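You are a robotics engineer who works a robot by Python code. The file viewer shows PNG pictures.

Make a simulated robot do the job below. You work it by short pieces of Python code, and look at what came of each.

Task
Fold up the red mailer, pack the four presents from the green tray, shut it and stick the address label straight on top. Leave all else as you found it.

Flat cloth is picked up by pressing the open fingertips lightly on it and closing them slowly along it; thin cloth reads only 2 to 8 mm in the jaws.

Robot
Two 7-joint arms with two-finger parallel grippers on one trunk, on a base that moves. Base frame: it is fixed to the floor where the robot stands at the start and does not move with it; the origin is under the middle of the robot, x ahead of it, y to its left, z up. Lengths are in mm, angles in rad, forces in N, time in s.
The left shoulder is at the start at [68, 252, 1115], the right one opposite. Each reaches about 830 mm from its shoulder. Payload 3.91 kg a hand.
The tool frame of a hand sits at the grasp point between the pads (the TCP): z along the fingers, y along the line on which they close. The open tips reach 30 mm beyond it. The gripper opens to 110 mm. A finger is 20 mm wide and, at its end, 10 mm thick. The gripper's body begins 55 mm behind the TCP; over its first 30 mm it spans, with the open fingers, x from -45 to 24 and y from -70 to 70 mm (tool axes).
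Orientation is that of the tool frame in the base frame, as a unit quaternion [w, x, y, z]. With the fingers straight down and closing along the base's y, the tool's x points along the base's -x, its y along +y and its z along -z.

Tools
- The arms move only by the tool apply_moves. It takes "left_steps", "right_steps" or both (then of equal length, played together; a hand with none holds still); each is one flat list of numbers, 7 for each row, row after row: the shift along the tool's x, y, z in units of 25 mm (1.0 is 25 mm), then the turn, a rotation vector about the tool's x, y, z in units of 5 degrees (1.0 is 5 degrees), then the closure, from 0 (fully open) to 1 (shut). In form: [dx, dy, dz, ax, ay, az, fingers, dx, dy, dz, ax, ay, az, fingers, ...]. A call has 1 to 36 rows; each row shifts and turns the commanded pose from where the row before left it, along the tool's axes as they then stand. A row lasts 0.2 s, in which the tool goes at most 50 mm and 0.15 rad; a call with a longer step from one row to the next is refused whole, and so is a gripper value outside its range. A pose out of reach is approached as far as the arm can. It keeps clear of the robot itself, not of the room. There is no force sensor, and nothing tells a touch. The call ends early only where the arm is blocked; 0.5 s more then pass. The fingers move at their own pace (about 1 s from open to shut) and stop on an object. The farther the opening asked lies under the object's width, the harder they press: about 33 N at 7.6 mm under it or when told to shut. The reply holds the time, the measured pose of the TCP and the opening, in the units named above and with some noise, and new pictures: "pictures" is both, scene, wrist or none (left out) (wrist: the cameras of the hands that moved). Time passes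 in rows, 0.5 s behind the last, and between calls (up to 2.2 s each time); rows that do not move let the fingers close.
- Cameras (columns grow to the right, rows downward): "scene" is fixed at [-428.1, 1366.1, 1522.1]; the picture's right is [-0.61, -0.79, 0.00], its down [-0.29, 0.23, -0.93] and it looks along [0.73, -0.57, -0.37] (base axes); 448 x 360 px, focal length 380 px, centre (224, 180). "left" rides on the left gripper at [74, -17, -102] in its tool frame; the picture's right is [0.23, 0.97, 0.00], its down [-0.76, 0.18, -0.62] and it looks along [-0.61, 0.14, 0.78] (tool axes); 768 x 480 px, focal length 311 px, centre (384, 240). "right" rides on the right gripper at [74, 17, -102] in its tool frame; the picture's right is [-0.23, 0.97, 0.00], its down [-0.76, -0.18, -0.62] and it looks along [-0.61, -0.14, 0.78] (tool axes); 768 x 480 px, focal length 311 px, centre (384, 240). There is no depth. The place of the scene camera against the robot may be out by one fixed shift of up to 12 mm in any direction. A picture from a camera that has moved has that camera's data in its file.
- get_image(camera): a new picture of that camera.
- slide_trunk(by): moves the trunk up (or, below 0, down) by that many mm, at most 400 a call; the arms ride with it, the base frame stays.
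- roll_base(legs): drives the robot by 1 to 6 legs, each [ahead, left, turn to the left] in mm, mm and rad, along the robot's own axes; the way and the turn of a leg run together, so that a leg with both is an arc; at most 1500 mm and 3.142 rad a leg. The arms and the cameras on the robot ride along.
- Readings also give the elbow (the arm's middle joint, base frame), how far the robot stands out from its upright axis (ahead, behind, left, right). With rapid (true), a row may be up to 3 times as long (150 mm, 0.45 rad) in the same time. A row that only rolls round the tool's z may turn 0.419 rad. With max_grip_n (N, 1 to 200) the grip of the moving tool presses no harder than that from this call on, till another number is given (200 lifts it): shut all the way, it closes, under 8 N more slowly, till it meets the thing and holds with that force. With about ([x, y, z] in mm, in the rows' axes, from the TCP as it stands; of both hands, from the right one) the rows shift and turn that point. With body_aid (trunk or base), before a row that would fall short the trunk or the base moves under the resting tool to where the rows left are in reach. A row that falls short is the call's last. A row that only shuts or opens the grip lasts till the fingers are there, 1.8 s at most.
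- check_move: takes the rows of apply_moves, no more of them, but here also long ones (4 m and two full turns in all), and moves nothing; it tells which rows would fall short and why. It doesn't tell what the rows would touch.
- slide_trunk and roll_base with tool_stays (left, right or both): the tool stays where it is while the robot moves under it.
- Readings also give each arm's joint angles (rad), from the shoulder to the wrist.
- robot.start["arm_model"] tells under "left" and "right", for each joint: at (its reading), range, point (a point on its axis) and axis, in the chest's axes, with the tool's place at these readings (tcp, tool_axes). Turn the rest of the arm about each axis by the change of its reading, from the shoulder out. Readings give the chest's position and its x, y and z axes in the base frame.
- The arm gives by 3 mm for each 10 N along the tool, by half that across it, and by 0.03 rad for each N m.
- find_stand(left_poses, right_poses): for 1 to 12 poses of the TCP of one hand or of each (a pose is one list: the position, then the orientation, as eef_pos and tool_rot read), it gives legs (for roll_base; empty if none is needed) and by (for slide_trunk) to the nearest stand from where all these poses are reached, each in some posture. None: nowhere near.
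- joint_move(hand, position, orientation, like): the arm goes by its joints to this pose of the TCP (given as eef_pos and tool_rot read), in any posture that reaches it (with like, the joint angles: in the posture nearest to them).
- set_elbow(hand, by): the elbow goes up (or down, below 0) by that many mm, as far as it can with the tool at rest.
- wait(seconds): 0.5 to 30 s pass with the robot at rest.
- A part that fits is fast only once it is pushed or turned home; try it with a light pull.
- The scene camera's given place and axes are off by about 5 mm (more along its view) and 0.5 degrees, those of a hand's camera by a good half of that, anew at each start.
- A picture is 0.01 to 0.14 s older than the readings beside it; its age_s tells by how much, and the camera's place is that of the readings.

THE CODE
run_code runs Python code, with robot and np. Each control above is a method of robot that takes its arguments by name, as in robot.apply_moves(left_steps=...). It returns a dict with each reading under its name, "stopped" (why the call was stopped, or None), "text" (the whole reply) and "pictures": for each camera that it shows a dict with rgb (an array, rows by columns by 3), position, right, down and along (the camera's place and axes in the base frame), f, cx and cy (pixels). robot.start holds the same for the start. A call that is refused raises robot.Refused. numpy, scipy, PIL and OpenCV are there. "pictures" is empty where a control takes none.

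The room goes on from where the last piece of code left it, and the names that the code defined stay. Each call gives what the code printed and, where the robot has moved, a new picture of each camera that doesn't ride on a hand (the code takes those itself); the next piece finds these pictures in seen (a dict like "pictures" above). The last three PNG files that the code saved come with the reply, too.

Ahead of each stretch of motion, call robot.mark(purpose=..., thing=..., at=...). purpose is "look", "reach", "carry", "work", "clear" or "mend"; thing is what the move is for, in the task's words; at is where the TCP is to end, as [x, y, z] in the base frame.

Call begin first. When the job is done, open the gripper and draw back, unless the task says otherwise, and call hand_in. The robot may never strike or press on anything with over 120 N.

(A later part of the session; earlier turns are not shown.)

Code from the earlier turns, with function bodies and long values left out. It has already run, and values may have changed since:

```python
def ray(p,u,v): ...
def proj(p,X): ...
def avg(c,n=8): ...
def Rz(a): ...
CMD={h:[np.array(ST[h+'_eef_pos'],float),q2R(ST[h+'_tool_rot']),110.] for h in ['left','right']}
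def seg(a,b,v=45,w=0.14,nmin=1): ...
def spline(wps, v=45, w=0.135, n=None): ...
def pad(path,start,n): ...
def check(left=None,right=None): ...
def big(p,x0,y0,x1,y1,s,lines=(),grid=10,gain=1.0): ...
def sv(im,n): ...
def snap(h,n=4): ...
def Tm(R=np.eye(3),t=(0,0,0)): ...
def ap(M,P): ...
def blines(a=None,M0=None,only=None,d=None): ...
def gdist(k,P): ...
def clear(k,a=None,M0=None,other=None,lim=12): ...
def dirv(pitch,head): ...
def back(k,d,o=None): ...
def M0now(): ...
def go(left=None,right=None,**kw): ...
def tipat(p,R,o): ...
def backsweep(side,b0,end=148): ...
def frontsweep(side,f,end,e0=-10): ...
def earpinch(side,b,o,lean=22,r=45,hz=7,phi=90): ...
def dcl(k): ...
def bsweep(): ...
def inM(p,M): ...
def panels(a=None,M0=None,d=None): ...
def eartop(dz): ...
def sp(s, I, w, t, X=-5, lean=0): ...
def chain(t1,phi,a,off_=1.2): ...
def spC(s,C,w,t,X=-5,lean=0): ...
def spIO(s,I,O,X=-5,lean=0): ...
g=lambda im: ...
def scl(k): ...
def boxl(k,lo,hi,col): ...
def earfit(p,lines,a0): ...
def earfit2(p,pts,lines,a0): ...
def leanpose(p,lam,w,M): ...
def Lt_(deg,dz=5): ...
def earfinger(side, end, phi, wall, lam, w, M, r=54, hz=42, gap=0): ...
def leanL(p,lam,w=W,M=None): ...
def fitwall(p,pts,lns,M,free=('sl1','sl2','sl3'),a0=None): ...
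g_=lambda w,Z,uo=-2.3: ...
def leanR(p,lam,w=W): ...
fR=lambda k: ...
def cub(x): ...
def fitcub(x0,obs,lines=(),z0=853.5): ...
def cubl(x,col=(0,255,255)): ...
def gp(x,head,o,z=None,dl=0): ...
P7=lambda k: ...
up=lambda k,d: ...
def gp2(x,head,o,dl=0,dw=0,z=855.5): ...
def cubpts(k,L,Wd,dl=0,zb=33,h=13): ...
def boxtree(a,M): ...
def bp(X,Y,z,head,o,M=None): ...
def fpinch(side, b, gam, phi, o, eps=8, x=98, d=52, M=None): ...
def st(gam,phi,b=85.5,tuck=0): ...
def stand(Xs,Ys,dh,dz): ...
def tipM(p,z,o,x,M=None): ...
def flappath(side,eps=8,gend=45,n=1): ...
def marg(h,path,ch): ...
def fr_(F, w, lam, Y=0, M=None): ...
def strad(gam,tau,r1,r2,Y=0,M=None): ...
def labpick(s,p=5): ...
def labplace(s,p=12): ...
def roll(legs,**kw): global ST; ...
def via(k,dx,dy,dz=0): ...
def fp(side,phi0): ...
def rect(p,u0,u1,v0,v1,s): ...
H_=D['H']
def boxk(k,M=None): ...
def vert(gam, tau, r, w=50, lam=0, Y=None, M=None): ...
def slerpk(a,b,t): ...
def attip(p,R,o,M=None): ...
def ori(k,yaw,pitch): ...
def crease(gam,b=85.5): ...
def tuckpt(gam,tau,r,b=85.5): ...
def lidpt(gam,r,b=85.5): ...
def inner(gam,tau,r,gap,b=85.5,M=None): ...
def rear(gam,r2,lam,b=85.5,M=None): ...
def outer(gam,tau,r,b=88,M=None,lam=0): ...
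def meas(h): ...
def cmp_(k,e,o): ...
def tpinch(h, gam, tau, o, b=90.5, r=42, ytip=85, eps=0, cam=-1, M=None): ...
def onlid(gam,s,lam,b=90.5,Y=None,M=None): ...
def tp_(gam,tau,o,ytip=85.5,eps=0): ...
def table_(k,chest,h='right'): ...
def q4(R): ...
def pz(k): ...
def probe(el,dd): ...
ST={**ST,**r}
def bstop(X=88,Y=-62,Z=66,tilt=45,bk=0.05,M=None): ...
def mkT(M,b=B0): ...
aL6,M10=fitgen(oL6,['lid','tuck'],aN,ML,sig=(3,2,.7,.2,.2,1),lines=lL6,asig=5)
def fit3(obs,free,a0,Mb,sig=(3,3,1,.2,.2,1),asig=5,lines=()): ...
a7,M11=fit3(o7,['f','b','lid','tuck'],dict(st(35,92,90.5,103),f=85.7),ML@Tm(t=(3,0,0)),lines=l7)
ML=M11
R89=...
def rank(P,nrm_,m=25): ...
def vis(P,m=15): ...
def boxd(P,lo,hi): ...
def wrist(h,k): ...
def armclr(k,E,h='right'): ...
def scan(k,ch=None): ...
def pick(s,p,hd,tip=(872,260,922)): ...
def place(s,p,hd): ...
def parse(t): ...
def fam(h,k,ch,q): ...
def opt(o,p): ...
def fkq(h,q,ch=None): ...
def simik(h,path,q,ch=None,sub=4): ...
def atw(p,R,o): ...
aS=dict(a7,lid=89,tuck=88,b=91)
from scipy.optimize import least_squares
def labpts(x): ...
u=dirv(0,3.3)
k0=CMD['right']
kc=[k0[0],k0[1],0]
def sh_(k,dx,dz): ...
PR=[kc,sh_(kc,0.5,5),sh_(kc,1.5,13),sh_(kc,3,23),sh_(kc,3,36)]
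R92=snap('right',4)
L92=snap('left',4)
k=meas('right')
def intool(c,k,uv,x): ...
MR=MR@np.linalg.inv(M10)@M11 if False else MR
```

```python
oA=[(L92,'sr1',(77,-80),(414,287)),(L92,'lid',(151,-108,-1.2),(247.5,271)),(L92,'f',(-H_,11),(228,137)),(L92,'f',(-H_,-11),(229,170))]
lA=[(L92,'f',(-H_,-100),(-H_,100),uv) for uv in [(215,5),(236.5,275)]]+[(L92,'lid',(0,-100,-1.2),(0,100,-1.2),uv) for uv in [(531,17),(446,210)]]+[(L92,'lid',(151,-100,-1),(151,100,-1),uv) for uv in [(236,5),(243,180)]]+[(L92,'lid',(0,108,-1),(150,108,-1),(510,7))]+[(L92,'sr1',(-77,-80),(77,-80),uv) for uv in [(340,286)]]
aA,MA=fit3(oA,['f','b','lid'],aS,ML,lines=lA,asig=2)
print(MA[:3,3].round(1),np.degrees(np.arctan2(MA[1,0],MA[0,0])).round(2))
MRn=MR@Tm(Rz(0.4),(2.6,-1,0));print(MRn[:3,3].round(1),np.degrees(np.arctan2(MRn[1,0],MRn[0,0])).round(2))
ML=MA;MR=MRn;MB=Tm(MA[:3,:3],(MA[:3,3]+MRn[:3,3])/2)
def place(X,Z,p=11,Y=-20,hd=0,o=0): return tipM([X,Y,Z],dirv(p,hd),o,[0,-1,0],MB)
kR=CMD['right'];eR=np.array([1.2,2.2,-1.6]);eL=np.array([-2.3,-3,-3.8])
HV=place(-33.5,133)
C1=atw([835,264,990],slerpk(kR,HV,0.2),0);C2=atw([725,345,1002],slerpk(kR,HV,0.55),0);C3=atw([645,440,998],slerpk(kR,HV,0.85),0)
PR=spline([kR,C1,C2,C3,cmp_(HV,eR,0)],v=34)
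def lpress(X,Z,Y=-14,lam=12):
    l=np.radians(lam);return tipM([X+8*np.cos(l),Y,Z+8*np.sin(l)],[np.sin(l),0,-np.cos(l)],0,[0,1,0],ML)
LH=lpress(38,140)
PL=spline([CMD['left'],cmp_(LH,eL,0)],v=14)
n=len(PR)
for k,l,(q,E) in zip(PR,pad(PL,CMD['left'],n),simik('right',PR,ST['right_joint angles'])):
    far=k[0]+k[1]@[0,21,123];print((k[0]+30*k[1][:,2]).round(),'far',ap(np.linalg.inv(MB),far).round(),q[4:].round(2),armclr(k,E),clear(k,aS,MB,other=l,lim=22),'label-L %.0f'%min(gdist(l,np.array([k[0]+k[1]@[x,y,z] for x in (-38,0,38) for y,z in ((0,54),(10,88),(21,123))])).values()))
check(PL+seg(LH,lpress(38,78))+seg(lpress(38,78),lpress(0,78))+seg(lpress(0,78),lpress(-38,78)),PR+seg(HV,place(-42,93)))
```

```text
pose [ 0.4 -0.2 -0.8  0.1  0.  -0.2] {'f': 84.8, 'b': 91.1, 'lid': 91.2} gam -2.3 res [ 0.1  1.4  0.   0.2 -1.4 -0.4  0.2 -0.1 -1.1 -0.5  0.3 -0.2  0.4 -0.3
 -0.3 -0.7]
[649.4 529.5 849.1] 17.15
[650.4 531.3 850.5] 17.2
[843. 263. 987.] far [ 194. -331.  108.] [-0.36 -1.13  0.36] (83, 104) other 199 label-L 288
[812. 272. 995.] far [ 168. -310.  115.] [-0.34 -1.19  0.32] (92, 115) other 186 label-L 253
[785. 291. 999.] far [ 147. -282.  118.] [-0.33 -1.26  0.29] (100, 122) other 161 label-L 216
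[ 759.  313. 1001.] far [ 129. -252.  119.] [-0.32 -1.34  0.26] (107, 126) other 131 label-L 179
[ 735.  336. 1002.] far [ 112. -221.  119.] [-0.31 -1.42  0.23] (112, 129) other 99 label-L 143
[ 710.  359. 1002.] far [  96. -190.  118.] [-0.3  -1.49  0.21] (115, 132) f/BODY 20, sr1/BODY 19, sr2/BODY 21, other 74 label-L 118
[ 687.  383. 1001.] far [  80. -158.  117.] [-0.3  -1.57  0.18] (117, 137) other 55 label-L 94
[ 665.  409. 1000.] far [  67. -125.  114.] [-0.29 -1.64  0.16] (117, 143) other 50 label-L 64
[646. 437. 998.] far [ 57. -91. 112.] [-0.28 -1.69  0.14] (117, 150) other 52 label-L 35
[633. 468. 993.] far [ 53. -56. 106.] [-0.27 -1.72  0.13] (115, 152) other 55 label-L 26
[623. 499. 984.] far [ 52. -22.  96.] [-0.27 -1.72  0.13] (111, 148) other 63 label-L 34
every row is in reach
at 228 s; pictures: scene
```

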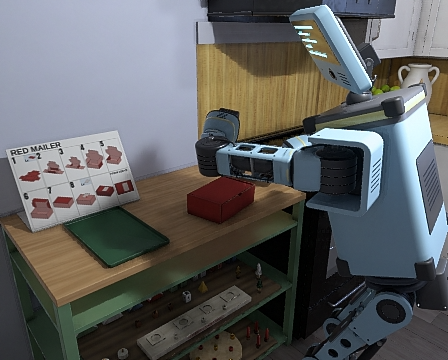

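```python
robot.mark(purpose='carry',thing='address label',at=[float(x) for x in HV[0]])
r=go(PL,PR)
R93=snap('right',4);L93=snap('left',4);S93=avg('scene',4)
aS=aA
tgt=[(ap(ML,[(-56,18,78),(-56,-58,78),(56,-58,79.5),(56,18,79.5),(-56,18,78)]),(0,255,0))]
sv(big(L93,0,0,768,480,1.5,grid=50,gain=1.2,lines=blines(aS,ML,only=['lid'])+tgt),'a')
sv(big(R93,0,0,768,480,1.5,grid=50,gain=1.4,lines=blines(aS,MR,only=['lid','f'])),'b')
print(boxk(meas('right'),MB),boxk(meas('left'),ML))
```

```text
left [ 690.6  525.7 1022. ] err [-3.2 -4.8 -1.9] rot err [-0.3 -0.1  0.1] open 0.1 q [ 1.86 -0.02 -1.43  1.01  1.27 -1.55 -0.55] elbow [404.7, 697.8, 1186.9]
right [596.4 495.3 985.2] err [ 1.9  5.  -4.9] rot err [ 0.  -0.3 -0.1] open 0.0 q [ 1.52  0.35 -1.76  2.03 -0.27 -1.72  0.15] elbow [534.9, 156.3, 1070.0]
t 230.6 chest [132.3, 389.1, 1205.4] stopped None
>> left joints allow a turn about the tool's z of: [2.443, -3.665]
>> right joints allow a turn about the tool's z of: [3.84, -4.189]
(array([-32. , -17.6, 129.8]), array([ 0.98, -0.  , -0.19]), array([-0., -1.,  0.]), 0.0) (array([ 44.5, -15.6, 143.6]), array([ 0.21, -0.  , -0.98]), array([-0.,  1., -0.]), 0.1)
at 231 s; pictures: scene, a.png, b.png
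```

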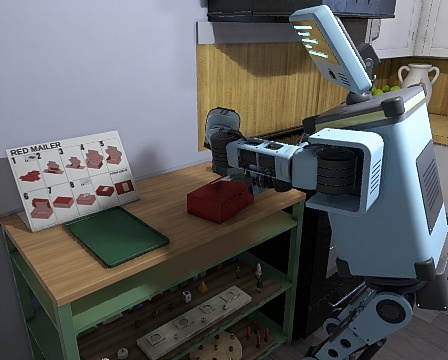

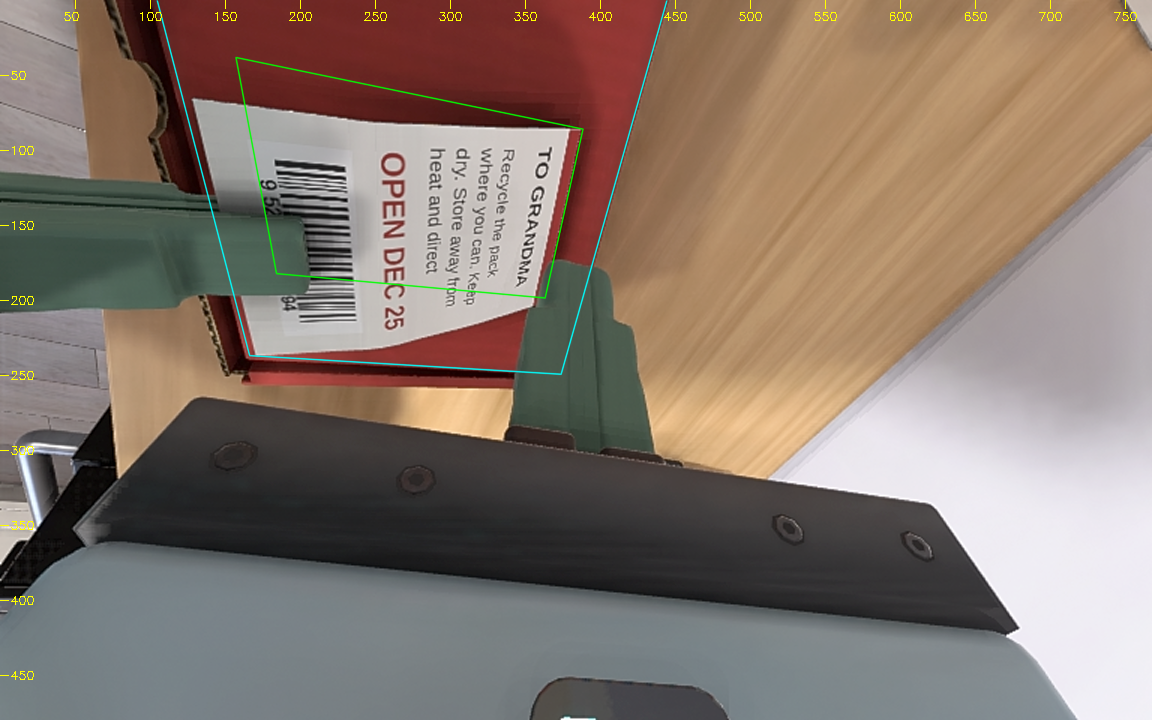

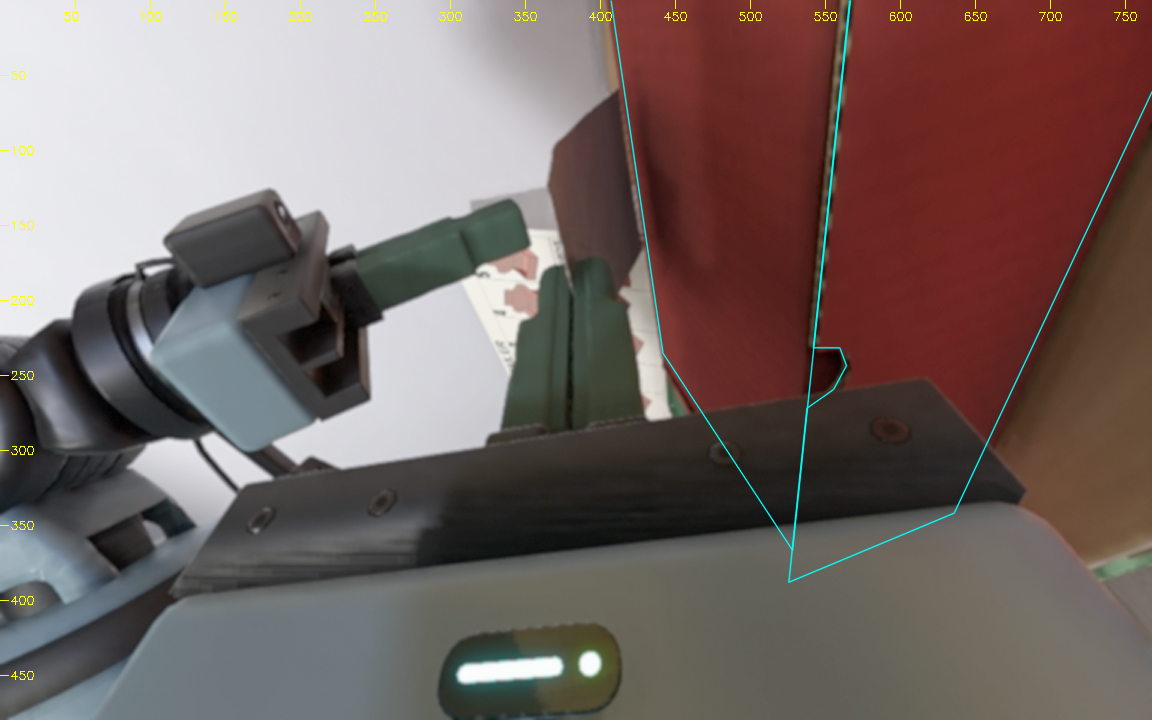

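```python
sv(big(L93,70,0,460,270,3.1,grid=20,gain=1.1),'a')
sv(big(R93,350,40,460,210,6,grid=10,gain=1.9),'b')
```

```text
at 231 s; pictures: a.png, b.png
```

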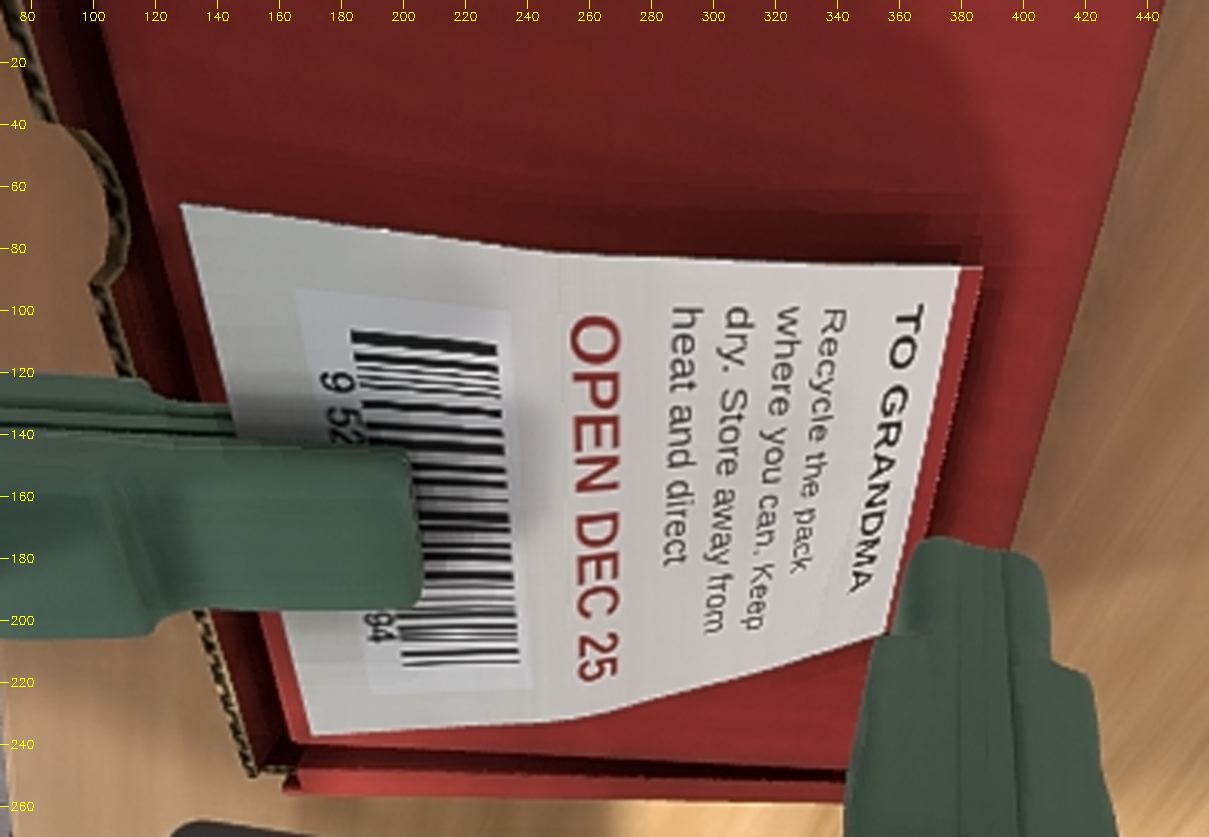

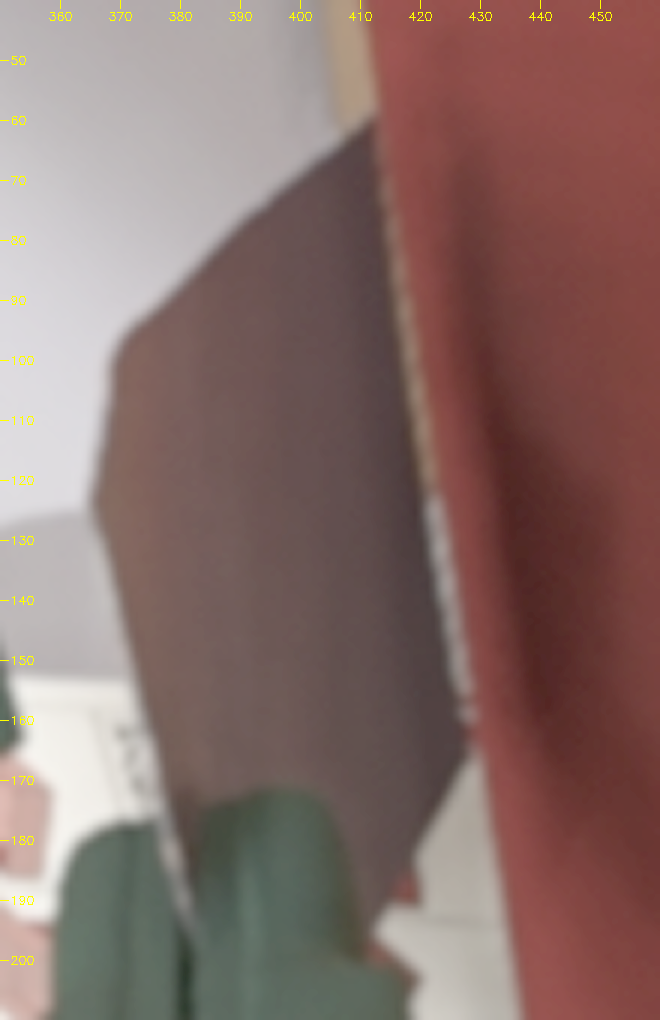

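```python
oB=[(L93,'lid',(151,-108,-1.2),(166,240)),(L93,'sr1',(-77,-80,-1),(161.5,256.5)),(L93,'f',(-H_,11),(86,39)),(L93,'f',(-H_,-11),(101.5,92)),(L93,'f',(-H_,-115),(151,249))]
lB=[(L93,'lid',(0,-100,-1.2),(0,100,-1.2),uv) for uv in [(445,2),(396.3,175)]]+[(L93,'lid',(151,-100,-1),(151,100,-1),uv) for uv in [(102,2),(118,60)]]+[(L93,'f',(-H_,-100),(-H_,100),(76,5))]+[(L93,'sr1',(-77,-80,-1),(77,-80,-1),(341,258.5))]+[(L93,'lid',(0,-108,-1),(150,-108,-1),(341,248))]
aB,MBB=fit3(oB,['f','b','lid'],aS,ML,lines=lB,asig=2)
def lab3(x):
    X0,Y0,Z0_,yw,p1,d2,l1,l2,Wn=x[:9];pts=[];P=np.zeros(3)
    for L_,p in ((0,0),(l1,p1),(l2/2,p1+d2),(l2/2,p1+d2+x[9])):
        P=P+L_*np.array([np.cos(np.radians(p)),0,-np.sin(np.radians(p))]);pts+=[P+[0,Wn/2,0],P-[0,Wn/2,0]]
    return np.array(pts)@Rz(yw).T+[X0,Y0,Z0_]
cL=inM(L93,MBB);cR=inM(R93,MR)
def resl(x):
    P=lab3(x);r=[]
    for c,i,uv,w in ((cL,0,(128,65.5),1),(cL,1,(170,237),1),(cL,2,(243,81),.4),(cL,3,(256,231.5),.4),(cL,6,(386.5,85.5),1),(cL,7,(361.5,203.5),.6),(cR,1,(365.3,124),.5),(cR,3,(369,98),.4),(cR,7,(412,59.5),.5),(cR,6,(428.5,163),.5)): r+=list(w*(proj(c,P[i])-uv))
    return np.r_[r,(x[8]-76)/1.5,(x[6]+x[7]-112)/3,(x[9]-2)/2]
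s=least_squares(resl,[-48,-18,133,0,11,18,38,74,76,2]);LX=s.x;print(LX.round(1),s.fun.round(1));print(lab3(LX).round(1))
_,F=panels(aB,np.eye(4));print('lid top',[ap(F['lid'],[x,0,-1.2]).round(1) for x in (0,19,37,75,113,150)])
print(boxk(meas('right'),MBB),boxk(meas('right'),MR))
```

```text
pose [-1.2  0.9 -0.6 -0.   0.   0.1] {'f': 85.1, 'b': 89.7, 'lid': 92.0} gam -1.7 res [-0.8 -0.5  0.6 -1.  -0.4  0.5  0.4 -0.4  0.2  0.7 -0.5 -0.3  0.1  0.3
  0.6 -0.6  0.1]
[-4.860e+01 -1.970e+01  1.313e+02 -1.000e-01  1.050e+01  1.840e+01
  3.680e+01  7.680e+01  7.630e+01  2.000e+00] [-0.3  0.1  0.5  0.4  1.2  0.1 -1.6  0.3  0.2  0.4 -0.3 -0.8  0.6  0.3
  0.3  0.2  0.  -0.3  0.   1.7  0.2  0.5 -0. ]
[[-48.5  18.5 131.3]
 [-48.7 -57.8 131.3]
 [-12.3  18.4 124.6]
 [-12.5 -57.9 124.6]
 [ 21.3  18.3 106.1]
 [ 21.1 -58.  106.1]
 [ 54.3  18.2  86.4]
 [ 54.1 -58.1  86.4]]
lid top [array([76.7,  0. , 80. ]), array([57.7,  0. , 79.5]), array([39.7,  0. , 78.9]), array([ 1.7,  0. , 77.9]), array([-36.3,   0. ,  76.8]), array([-73.3,   0. ,  75.7])]
(array([-30.1, -17.8, 131.1]), array([ 0.98, -0.  , -0.19]), array([-0., -1.,  0.]), 0.0) (array([-32.6, -18.3, 129.2]), array([ 0.98, -0.  , -0.19]), array([-0., -1.,  0.]), 0.0)
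at 231 s; pictures: none, as the robot has not moved
```

```python
ML=MBB
k0=CMD['right']
PR=[via(k0,dx,0,dz) for dx,dz in ((3.5,-3.5),(3.6,-7.5),(0,-14.6),(-3.4,-24.6),(-4.7,-31.5),(-5.1,-36))]
eL=np.array([-3,-4,-2.5])
LH2=lpress(40,103,Y=-17)
PL=seg(CMD['left'],cmp_(LH2,eL,0),nmin=6)
t=check(PL,PR)
if 'every row' in t:
    robot.mark(purpose='carry',thing='address label',at=[float(x) for x in PR[-1][0]])
    r=go(PL,PR)
    R94=snap('right',4);L94=snap('left',4)
    tgt=[(ap(ML,[(-55,18.2,77),(-55,-58,77),(58.4,-58,80),(58.4,18.2,80),(-55,18.2,77)]),(0,255,0))]
    sv(big(L94,0,0,768,480,1.5,grid=50,gain=1.2,lines=blines(aB,ML,only=['lid'])+tgt),'a')
    sv(big(R94,280,20,520,320,3,grid=20,gain=1.7),'b')
    print(boxk(meas('right'),ML),boxk(meas('left'),ML))
```

```text
every row is in reach
left [693.3 525.3 983.2] err [-2.5 -4.7 -1.8] rot err [-0.2 -0.1 -0. ] open 0.1 q [ 1.79 -0.03 -1.45  0.99  1.23 -1.49 -0.55] elbow [404.1, 692.0, 1163.5]
right [591.  492.2 950.7] err [ 1.4  3.3 -3.4] rot err [ 0.  -0.2 -0. ] open 0.0 q [ 1.46  0.34 -1.8   1.98 -0.34 -1.7   0.19] elbow [523.8, 159.6, 1051.1]
t 232.2 chest [132.5, 389.0, 1205.3] stopped None
>> left joints allow a turn about the tool's z of: [2.443, -3.665]
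>> right joints allow a turn about the tool's z of: [3.84, -4.014]
(array([-36.2, -19.1,  96.5]), array([ 0.98, -0.  , -0.19]), array([-0., -1.,  0.]), 0.0) (array([ 48.1, -17.9, 105.3]), array([ 0.21, -0.  , -0.98]), array([ 0.,  1., -0.]), 0.1)
at 232 s; pictures: scene, a.png, b.png
```

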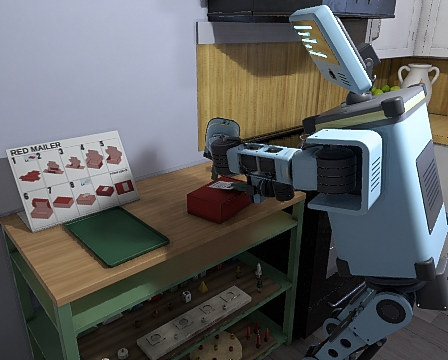

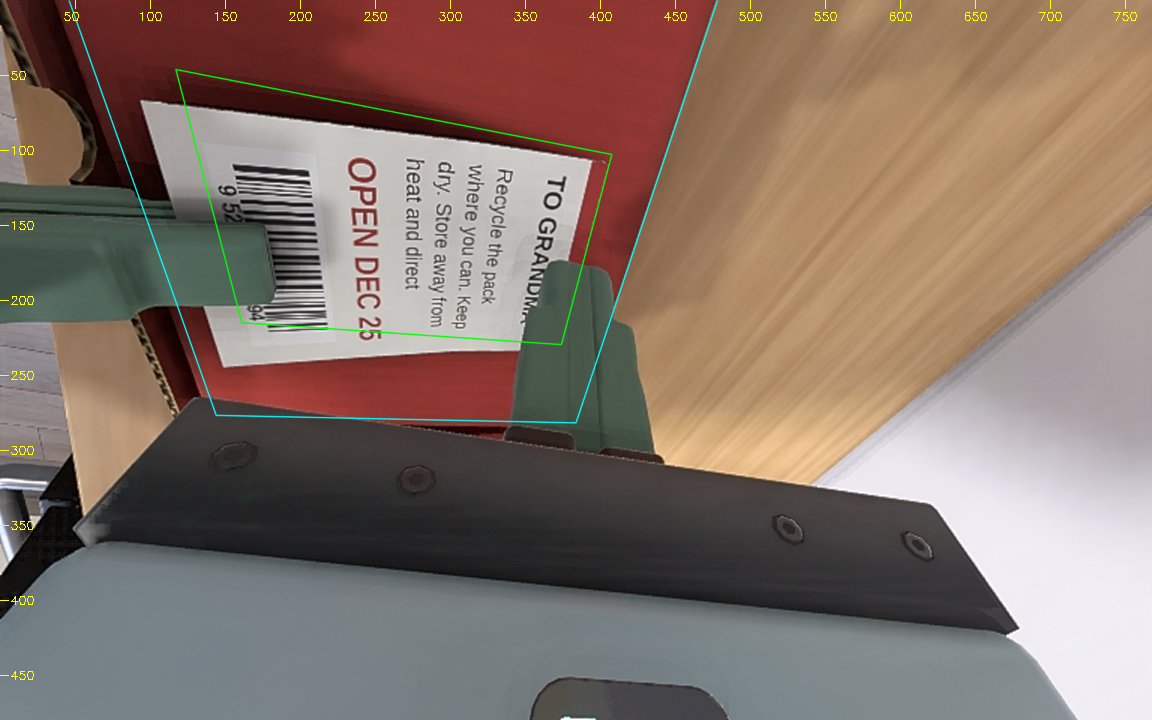

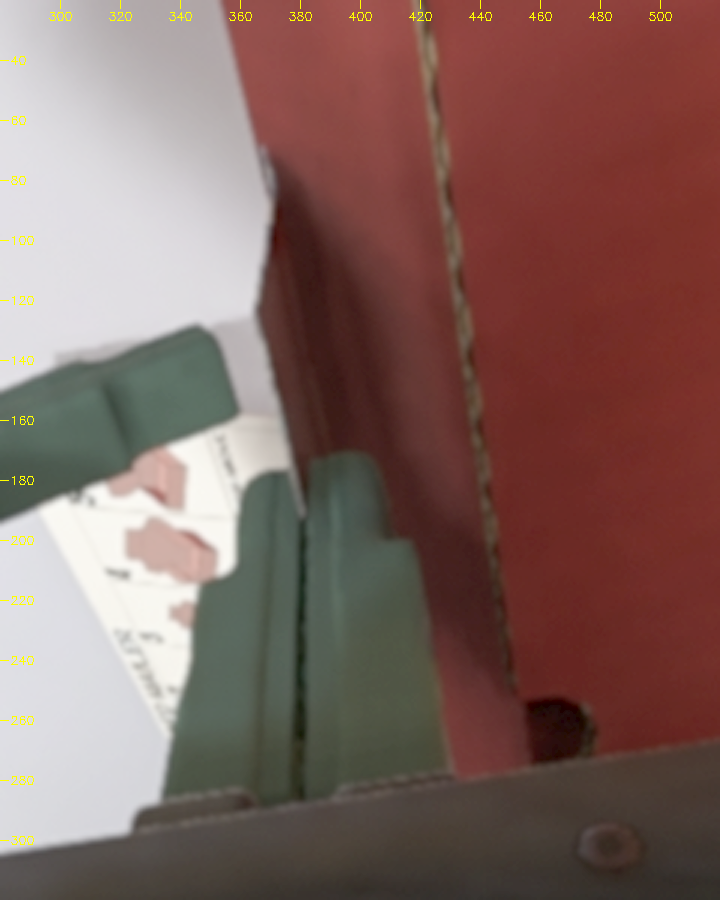

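```python
def zcorner(k,lam=12): return (k[0]+30*k[1][:,2])[2]-8*np.sin(np.radians(lam))
kk=cmp_(lpress(39,90,Y=-19),[-2.5,-4.5,0],0)
zc=932.3
def atz(k,z): return up(k,z-zcorner(k))
PL=[atz(kk,zc+2+9),atz(kk,zc+2+1),atz(kk,zc+2-4.3),atz(kk,zc+2-4.3)]
robot.mark(purpose='work',thing='address label',at=[float(x) for x in PL[-1][0]])
r=go(PL)
ez=ST['left_eef_pos'][2]-CMD['left'][0][2];print('corner z',zcorner(meas('left')),'force about',(ez+2)/0.3)
L95=snap('left',3);R95=snap('right',3)
sv(big(L95,0,0,768,480,1.3,grid=50,gain=1.2,lines=tgt),'a')
sv(big(R95,280,20,520,320,3,grid=20,gain=1.7),'b')
```

```text
left [693.4 526.  961.6] err [-1.6 -2.3  0.6] rot err [-0.1 -0.   0.1] open 0.1 q [ 1.76 -0.03 -1.46  0.98  1.2  -1.46 -0.55] elbow [402.2, 695.1, 1153.6]
right [591.  492.3 951.1] err [ 1.4  3.4 -3. ] rot err [-0.1 -0.3  0. ] open 0.0 q [ 1.46  0.34 -1.8   1.98 -0.34 -1.7   0.19] elbow [523.8, 156.4, 1052.0]
t 233.1 chest [131.6, 389.1, 1205.5] stopped None
>> left joints allow a turn about the tool's z of: [2.443, -3.665]
corner z 930.5910847040753 force about 8.629483877481334
at 233 s; pictures: scene, a.png, b.png
```

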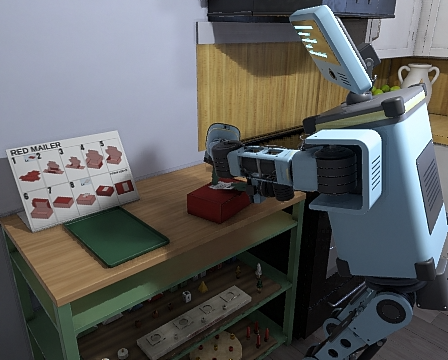

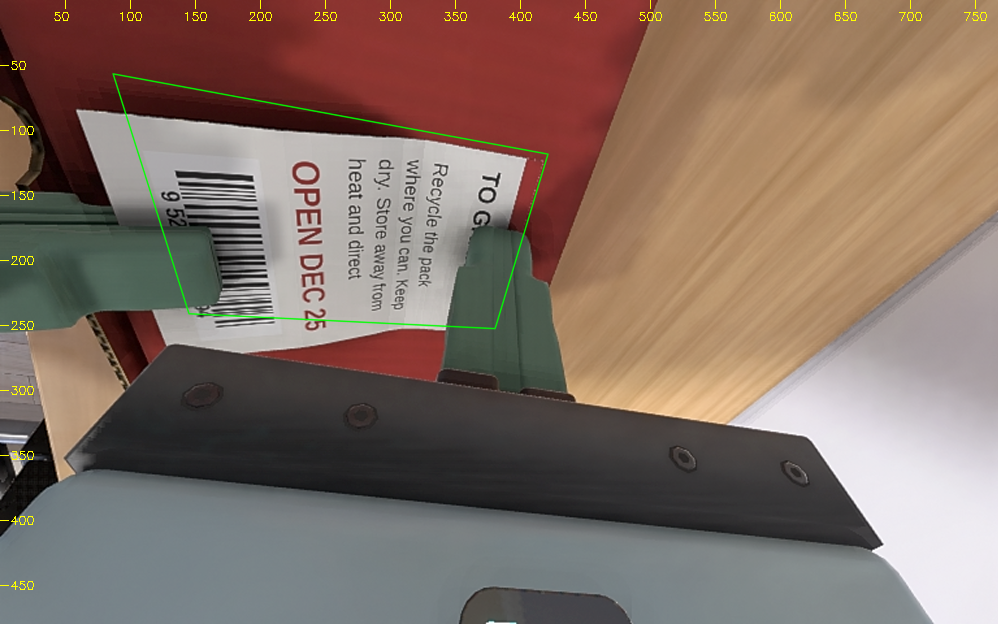

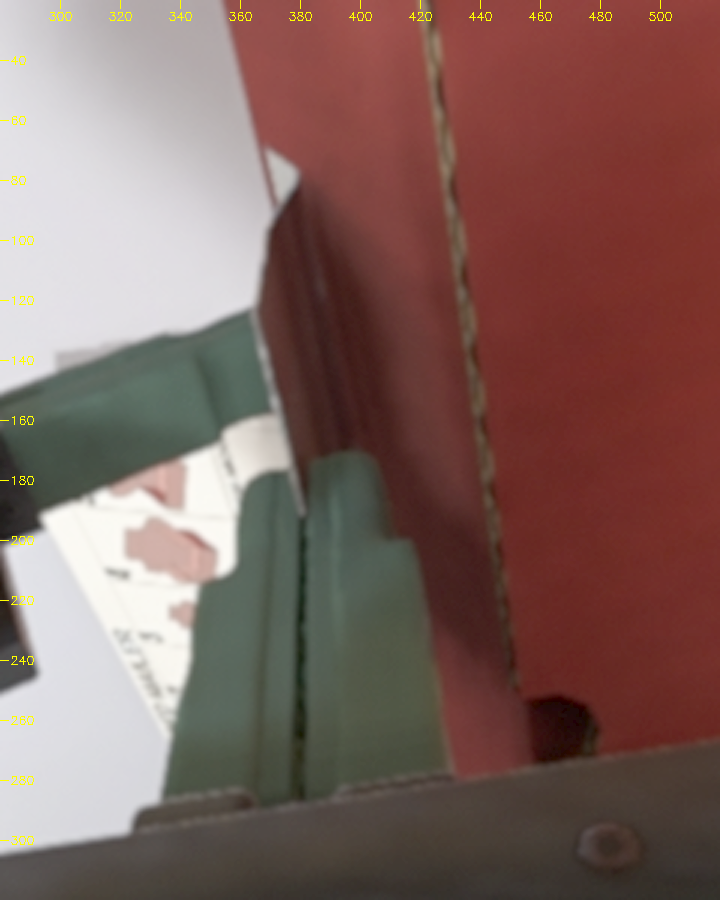

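```python
k0=CMD['right']
ko=up(k0,2);ko[2]=9
kb=via(back(ko,14),-2,0,-2);kb2=via(back(ko,32),-2,0,-2)
PR=[ko,ko,kb,kb2]
PL=[up(CMD['left'],-1.8)]
t=check(PL,PR)
if 'every row' in t:
    robot.mark(purpose='clear',thing='address label',at=[float(x) for x in kb2[0]])
    r=go(PL,PR)
    L96=snap('left',3);R96=snap('right',3)
    sv(big(L96,0,0,768,480,1.3,grid=50,gain=1.2,lines=tgt),'a')
    sv(big(R96,280,20,520,320,3,grid=20,gain=1.7),'b')
```

```text
every row is in reach
left [693.6 526.  961.4] err [-1.4 -2.3  2.2] rot err [-0.2  0.  -0. ] open 0.1 q [ 1.76 -0.04 -1.46  0.97  1.21 -1.46 -0.56] elbow [402.9, 690.2, 1151.7]
right [558.7 481.6 958.8] err [ 1.   2.6 -1.4] rot err [-0.1 -0.3  0. ] open 8.1 q [ 1.45  0.34 -1.84  2.08 -0.36 -1.8   0.18] elbow [522.2, 157.9, 1050.6]
t 234.5 chest [131.4, 389.1, 1206.2] stopped None
>> left joints allow a turn about the tool's z of: [2.443, -3.665]
>> right joints allow a turn about the tool's z of: [3.84, -4.189]
at 234 s; pictures: scene, a.png, b.png
```

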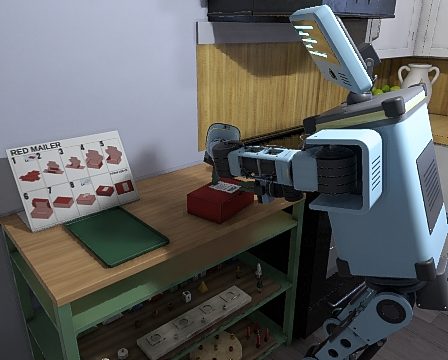

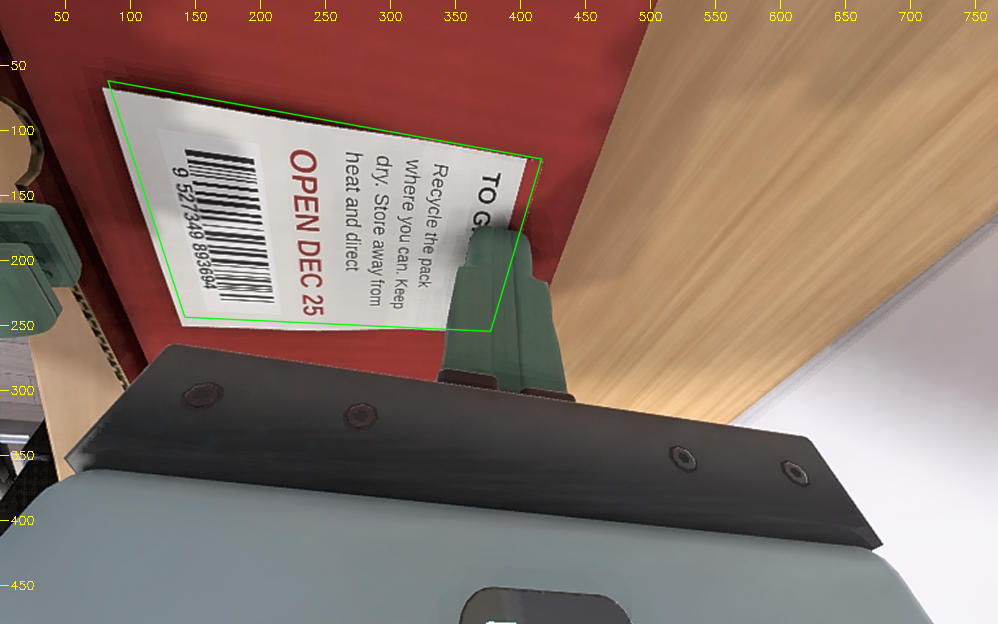

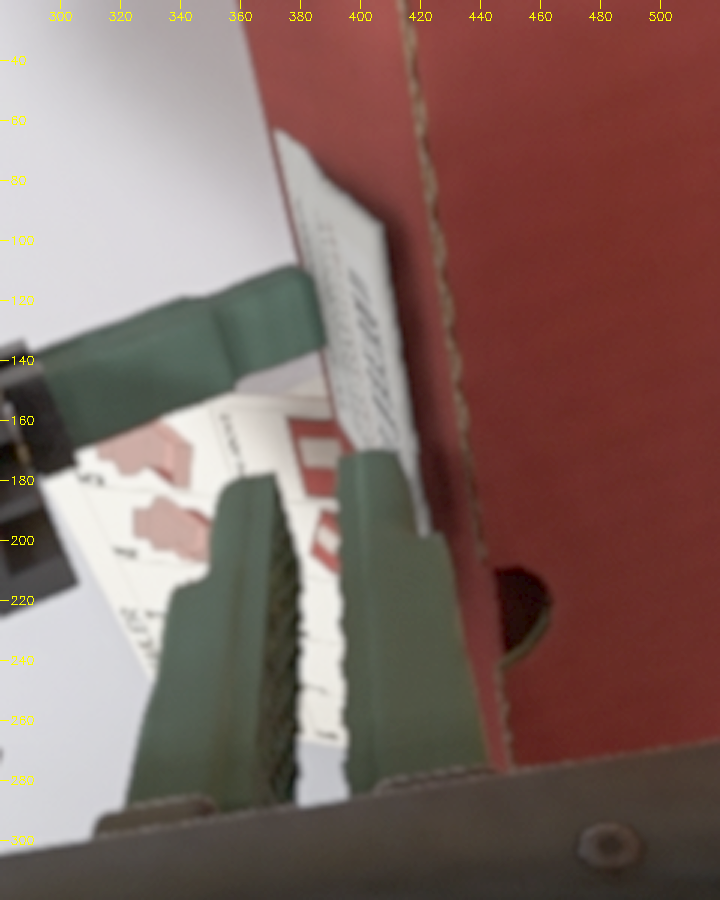

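```python
def lp(X,z): return atz(cmp_(lpress(X,90,Y=-19.5),[-2,-3,0],0),z)
PL=[lp(37,932.5+7),lp(16,932+11),lp(2,929.4+2+4),lp(2,929.4+2-4.8),lp(2,929.4+2-4.8),lp(2,929.4+2-4.8),
    lp(0,931.4+6),lp(-22,931+10),lp(-36,928.3+2+4),lp(-36,928.3+2-4.8),lp(-36,928.3+2-4.8)]
k0=CMD['right']
RP=tipM([-112,-85,150],dirv(16,0),70,[0,-1,0],MB)
PR=spline([k0,via(back(k0,20,14),0,-10,6),RP],v=22)
print([clear(k,aB,MB,other=l,lim=10) for k,l in zip(pad(PR,k0,len(PL)),PL)])
print([armclr(k,E) for k,(q,E) in zip(PR,simik('right',PR,ST['right_joint angles']))])
t=check(PL,PR)
if 'every row' in t:
    robot.mark(purpose='work',thing='address label',at=[float(x) for x in PL[5][0]])
    r=go(PL[:5],pad(PR,k0,5)[:5] if len(PR)>=5 else PR)
    ez=ST['left_eef_pos'][2]-CMD['left'][0][2];print('corner z',zcorner(meas('left')),'force about',(ez+2)/0.3,len(PR))
    L97=snap('left',2)
    robot.mark(purpose='work',thing='address label',at=[float(x) for x in PL[-1][0]])
    r=go(PL[6:],PR[5:] or None)
    ez=ST['left_eef_pos'][2]-CMD['left'][0][2];print('corner z',zcorner(meas('left')),'force about',(ez+2)/0.3)
    L98=snap('left',3);R98=snap('right',3)
    sv(big(L97,0,0,768,480,1.1,grid=50,gain=1.2),'a')
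    sv(big(L98,0,0,768,480,1.3,grid=50,gain=1.2,lines=tgt),'b')
    sv(big(R98,0,0,768,480,1.5,grid=50,gain=1.5),'c')
```

```text
['other 57', 'other 37', 'other 18', 'other 16', 'other 26', 'other 26', 'other 21', 'other 13', 'other 13', 'other 13', 'other 13']
[(91, 137), (94, 145), (100, 154), (107, 164), (115, 173)]
every row is in reach
left [659.  513.2 961. ] err [-0.3 -2.1  3.4] rot err [-0.1 -0.6  0.1] open 0.1 q [ 1.75  0.04 -1.5   1.2   1.2  -1.48 -0.39] elbow [398.9, 715.7, 1151.3]
right [ 541.7  411.9 1006.4] err [ 1.2  4.5 -1.5] rot err [-0.   0.  -0.1] open 69.5 q [ 1.51  0.53 -1.78  2.41 -0.24 -1.89  0.1 ] elbow [528.5, 92.7, 1076.0]
t 236.0 chest [131.6, 389.3, 1206.6] stopped None
>> left joints allow a turn about the tool's z of: [2.618, -3.84]
>> right joints allow a turn about the tool's z of: [4.014, -4.189]
corner z 930.0527291700265 force about 17.962817210814517 5
left [621.9 499.3 960.3] err [-1.1 -4.8  3.8] rot err [-0.4 -0.7  0. ] open 0.1 q [ 1.74  0.09 -1.5   1.4   1.18 -1.53 -0.26] elbow [392.6, 731.7, 1143.1]
right [ 542.   411.7 1006.7] err [ 1.5  4.3 -1.2] rot err [ 0.1 -0.1 -0.1] open 69.5 q [ 1.51  0.53 -1.78  2.41 -0.24 -1.89  0.1 ] elbow [528.5, 92.7, 1076.0]
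t 237.1 chest [131.9, 388.8, 1206.7] stopped None
>> left joints allow a turn about the tool's z of: [2.793, -3.84]
corner z 929.3473828125361 force about 19.296150544147775
at 237 s; pictures: scene, a.png, b.png, c.png
```

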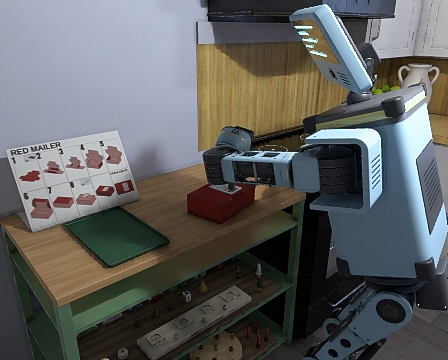

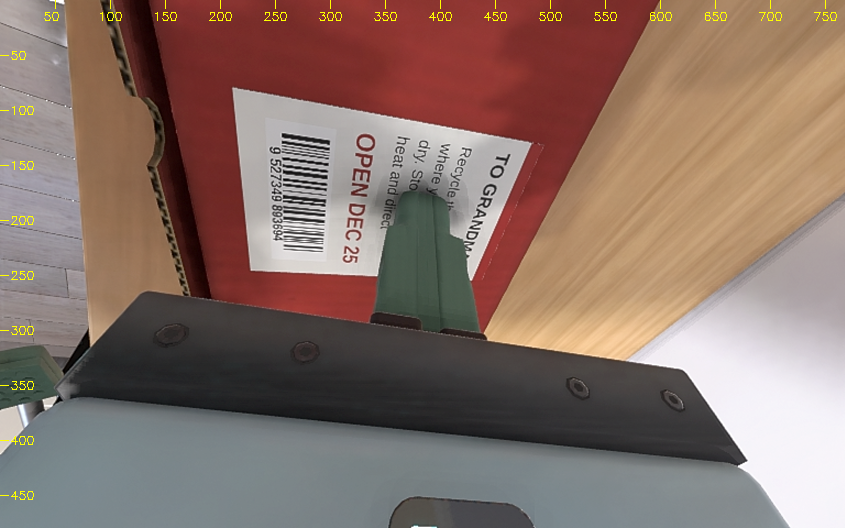

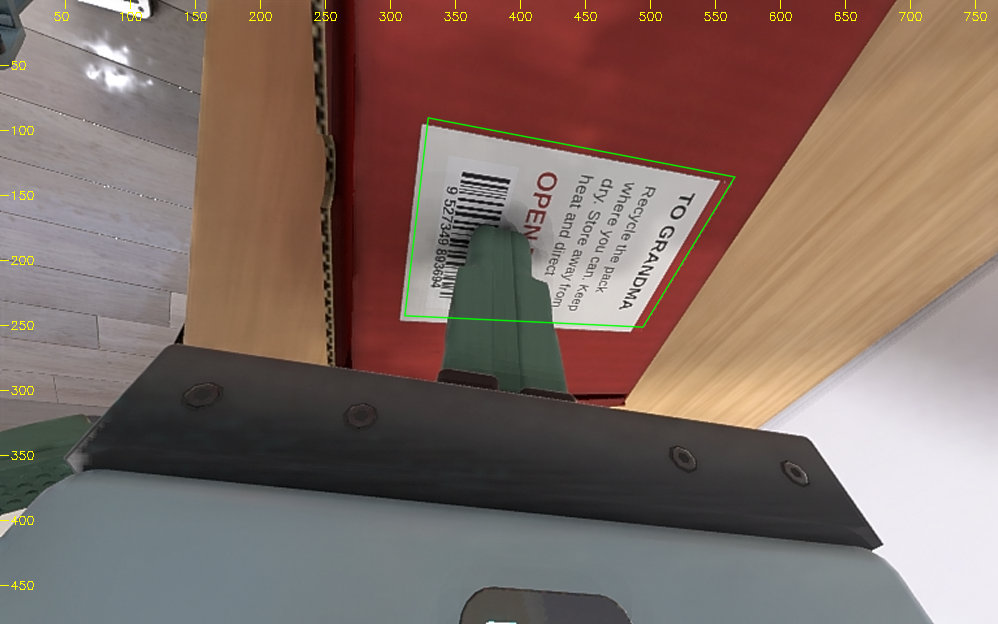

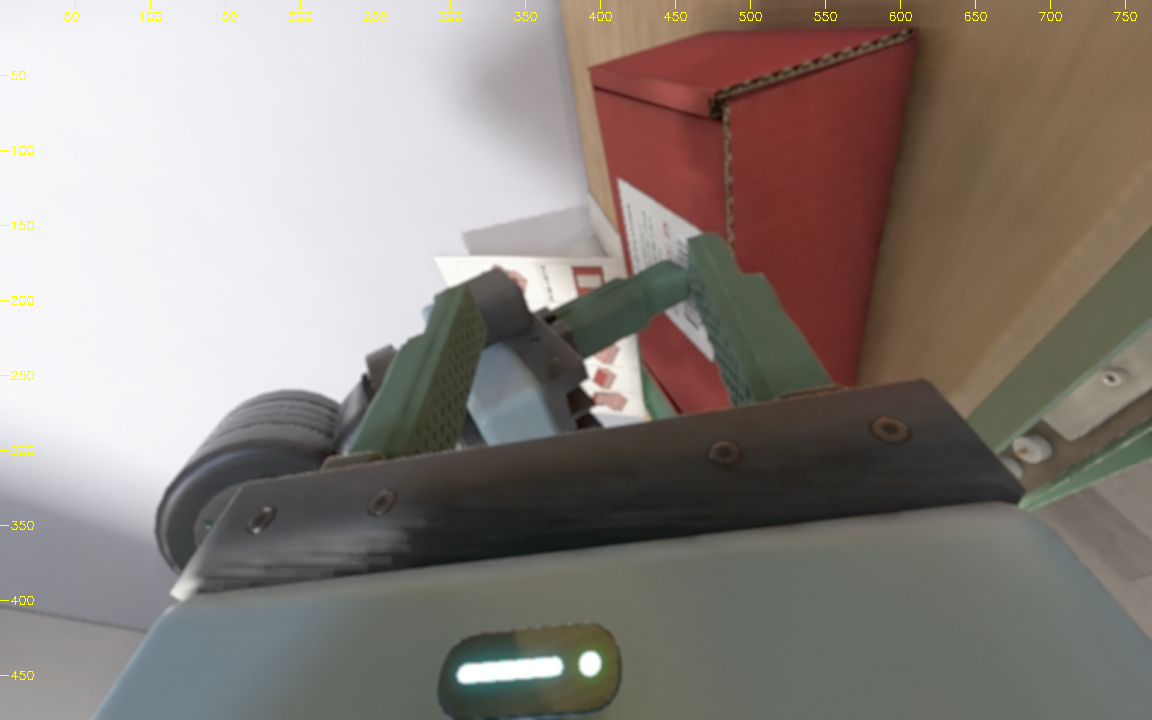

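```python
kL=CMD['left'];kR=CMD['right']
LF=tipM([-45,105,225],[np.sin(np.radians(12)),0,-np.cos(np.radians(12))],110,[0,1,0],ML)
PL=spline([kL,up(kL,14),attip([-30,10,135],kL[1],20,ML),LF],v=30)
RF=tipM([-85,-175,235],dirv(36,-4),110,[0,-1,0],MB)
PR=spline([kR,attip([-102,-125,178],slerpk(kR,RF,0.45),90),RF],v=24,n=len(PL))
print([clear(k,aB,MB,other=l,lim=20) for k,l in zip(PR,pad(PL,kL,len(PR)))]);print([clear(l,aB,MB,lim=20) for l in PL])
print([(armclr(k,E),round(q[3],2)) for k,(q,E) in zip(PR,simik('right',PR,ST['right_joint angles']))])
t=check(PL,PR)
if 'every row' in t:
    robot.mark(purpose='clear',thing='red mailer',at=[float(x) for x in LF[0]])
    r=go(PL,PR)
    L99=snap('left',5);R99=snap('right',5);S99=avg('scene',6)
    sv(big(L99,0,0,768,480,1.5,grid=50,gain=1.2),'a')
    sv(big(R99,0,0,768,480,1.5,grid=50,gain=1.3),'b')
    sv(big(S99,0,100,320,300,3.6,grid=20,gain=1.2),'c')
```

```text
['other 32', 'other 45', 'other 62', 'other 90', 'other 121', 'other 152', 'other 183']
['', '', '', '', '', '', '']
[((128, 187), np.float64(2.46)), ((142, 203), np.float64(2.49)), ((156, 220), np.float64(2.51)), ((169, 236), np.float64(2.52)), ((183, 253), np.float64(2.51)), ((196, 270), np.float64(2.5)), ((208, 286), np.float64(2.48))]
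every row is in reach
left [ 567.6  611.1 1098.4] err [-0.5 -3.7 -4.7] rot err [-0.3 -0.5  0. ] open 110.1 q [ 1.92  0.44 -1.32  1.74  1.41 -1.75 -0.3 ] elbow [343.2, 837.5, 1206.3]
right [ 598.   335.5 1098.4] err [ 1.2  3.3 -3.7] rot err [ 0.   0.1 -0. ] open 109.7 q [ 1.74  0.84 -1.34  2.47  0.62 -1.75 -0.1 ] elbow [520.4, 4.1, 1163.3]
t 239.0 chest [133.8, 388.6, 1206.6] stopped None
>> left joints allow a turn about the tool's z of: [2.618, -3.316]
>> right joints allow a turn about the tool's z of: [3.665, -3.665]
at 239 s; pictures: scene, a.png, b.png, c.png
```

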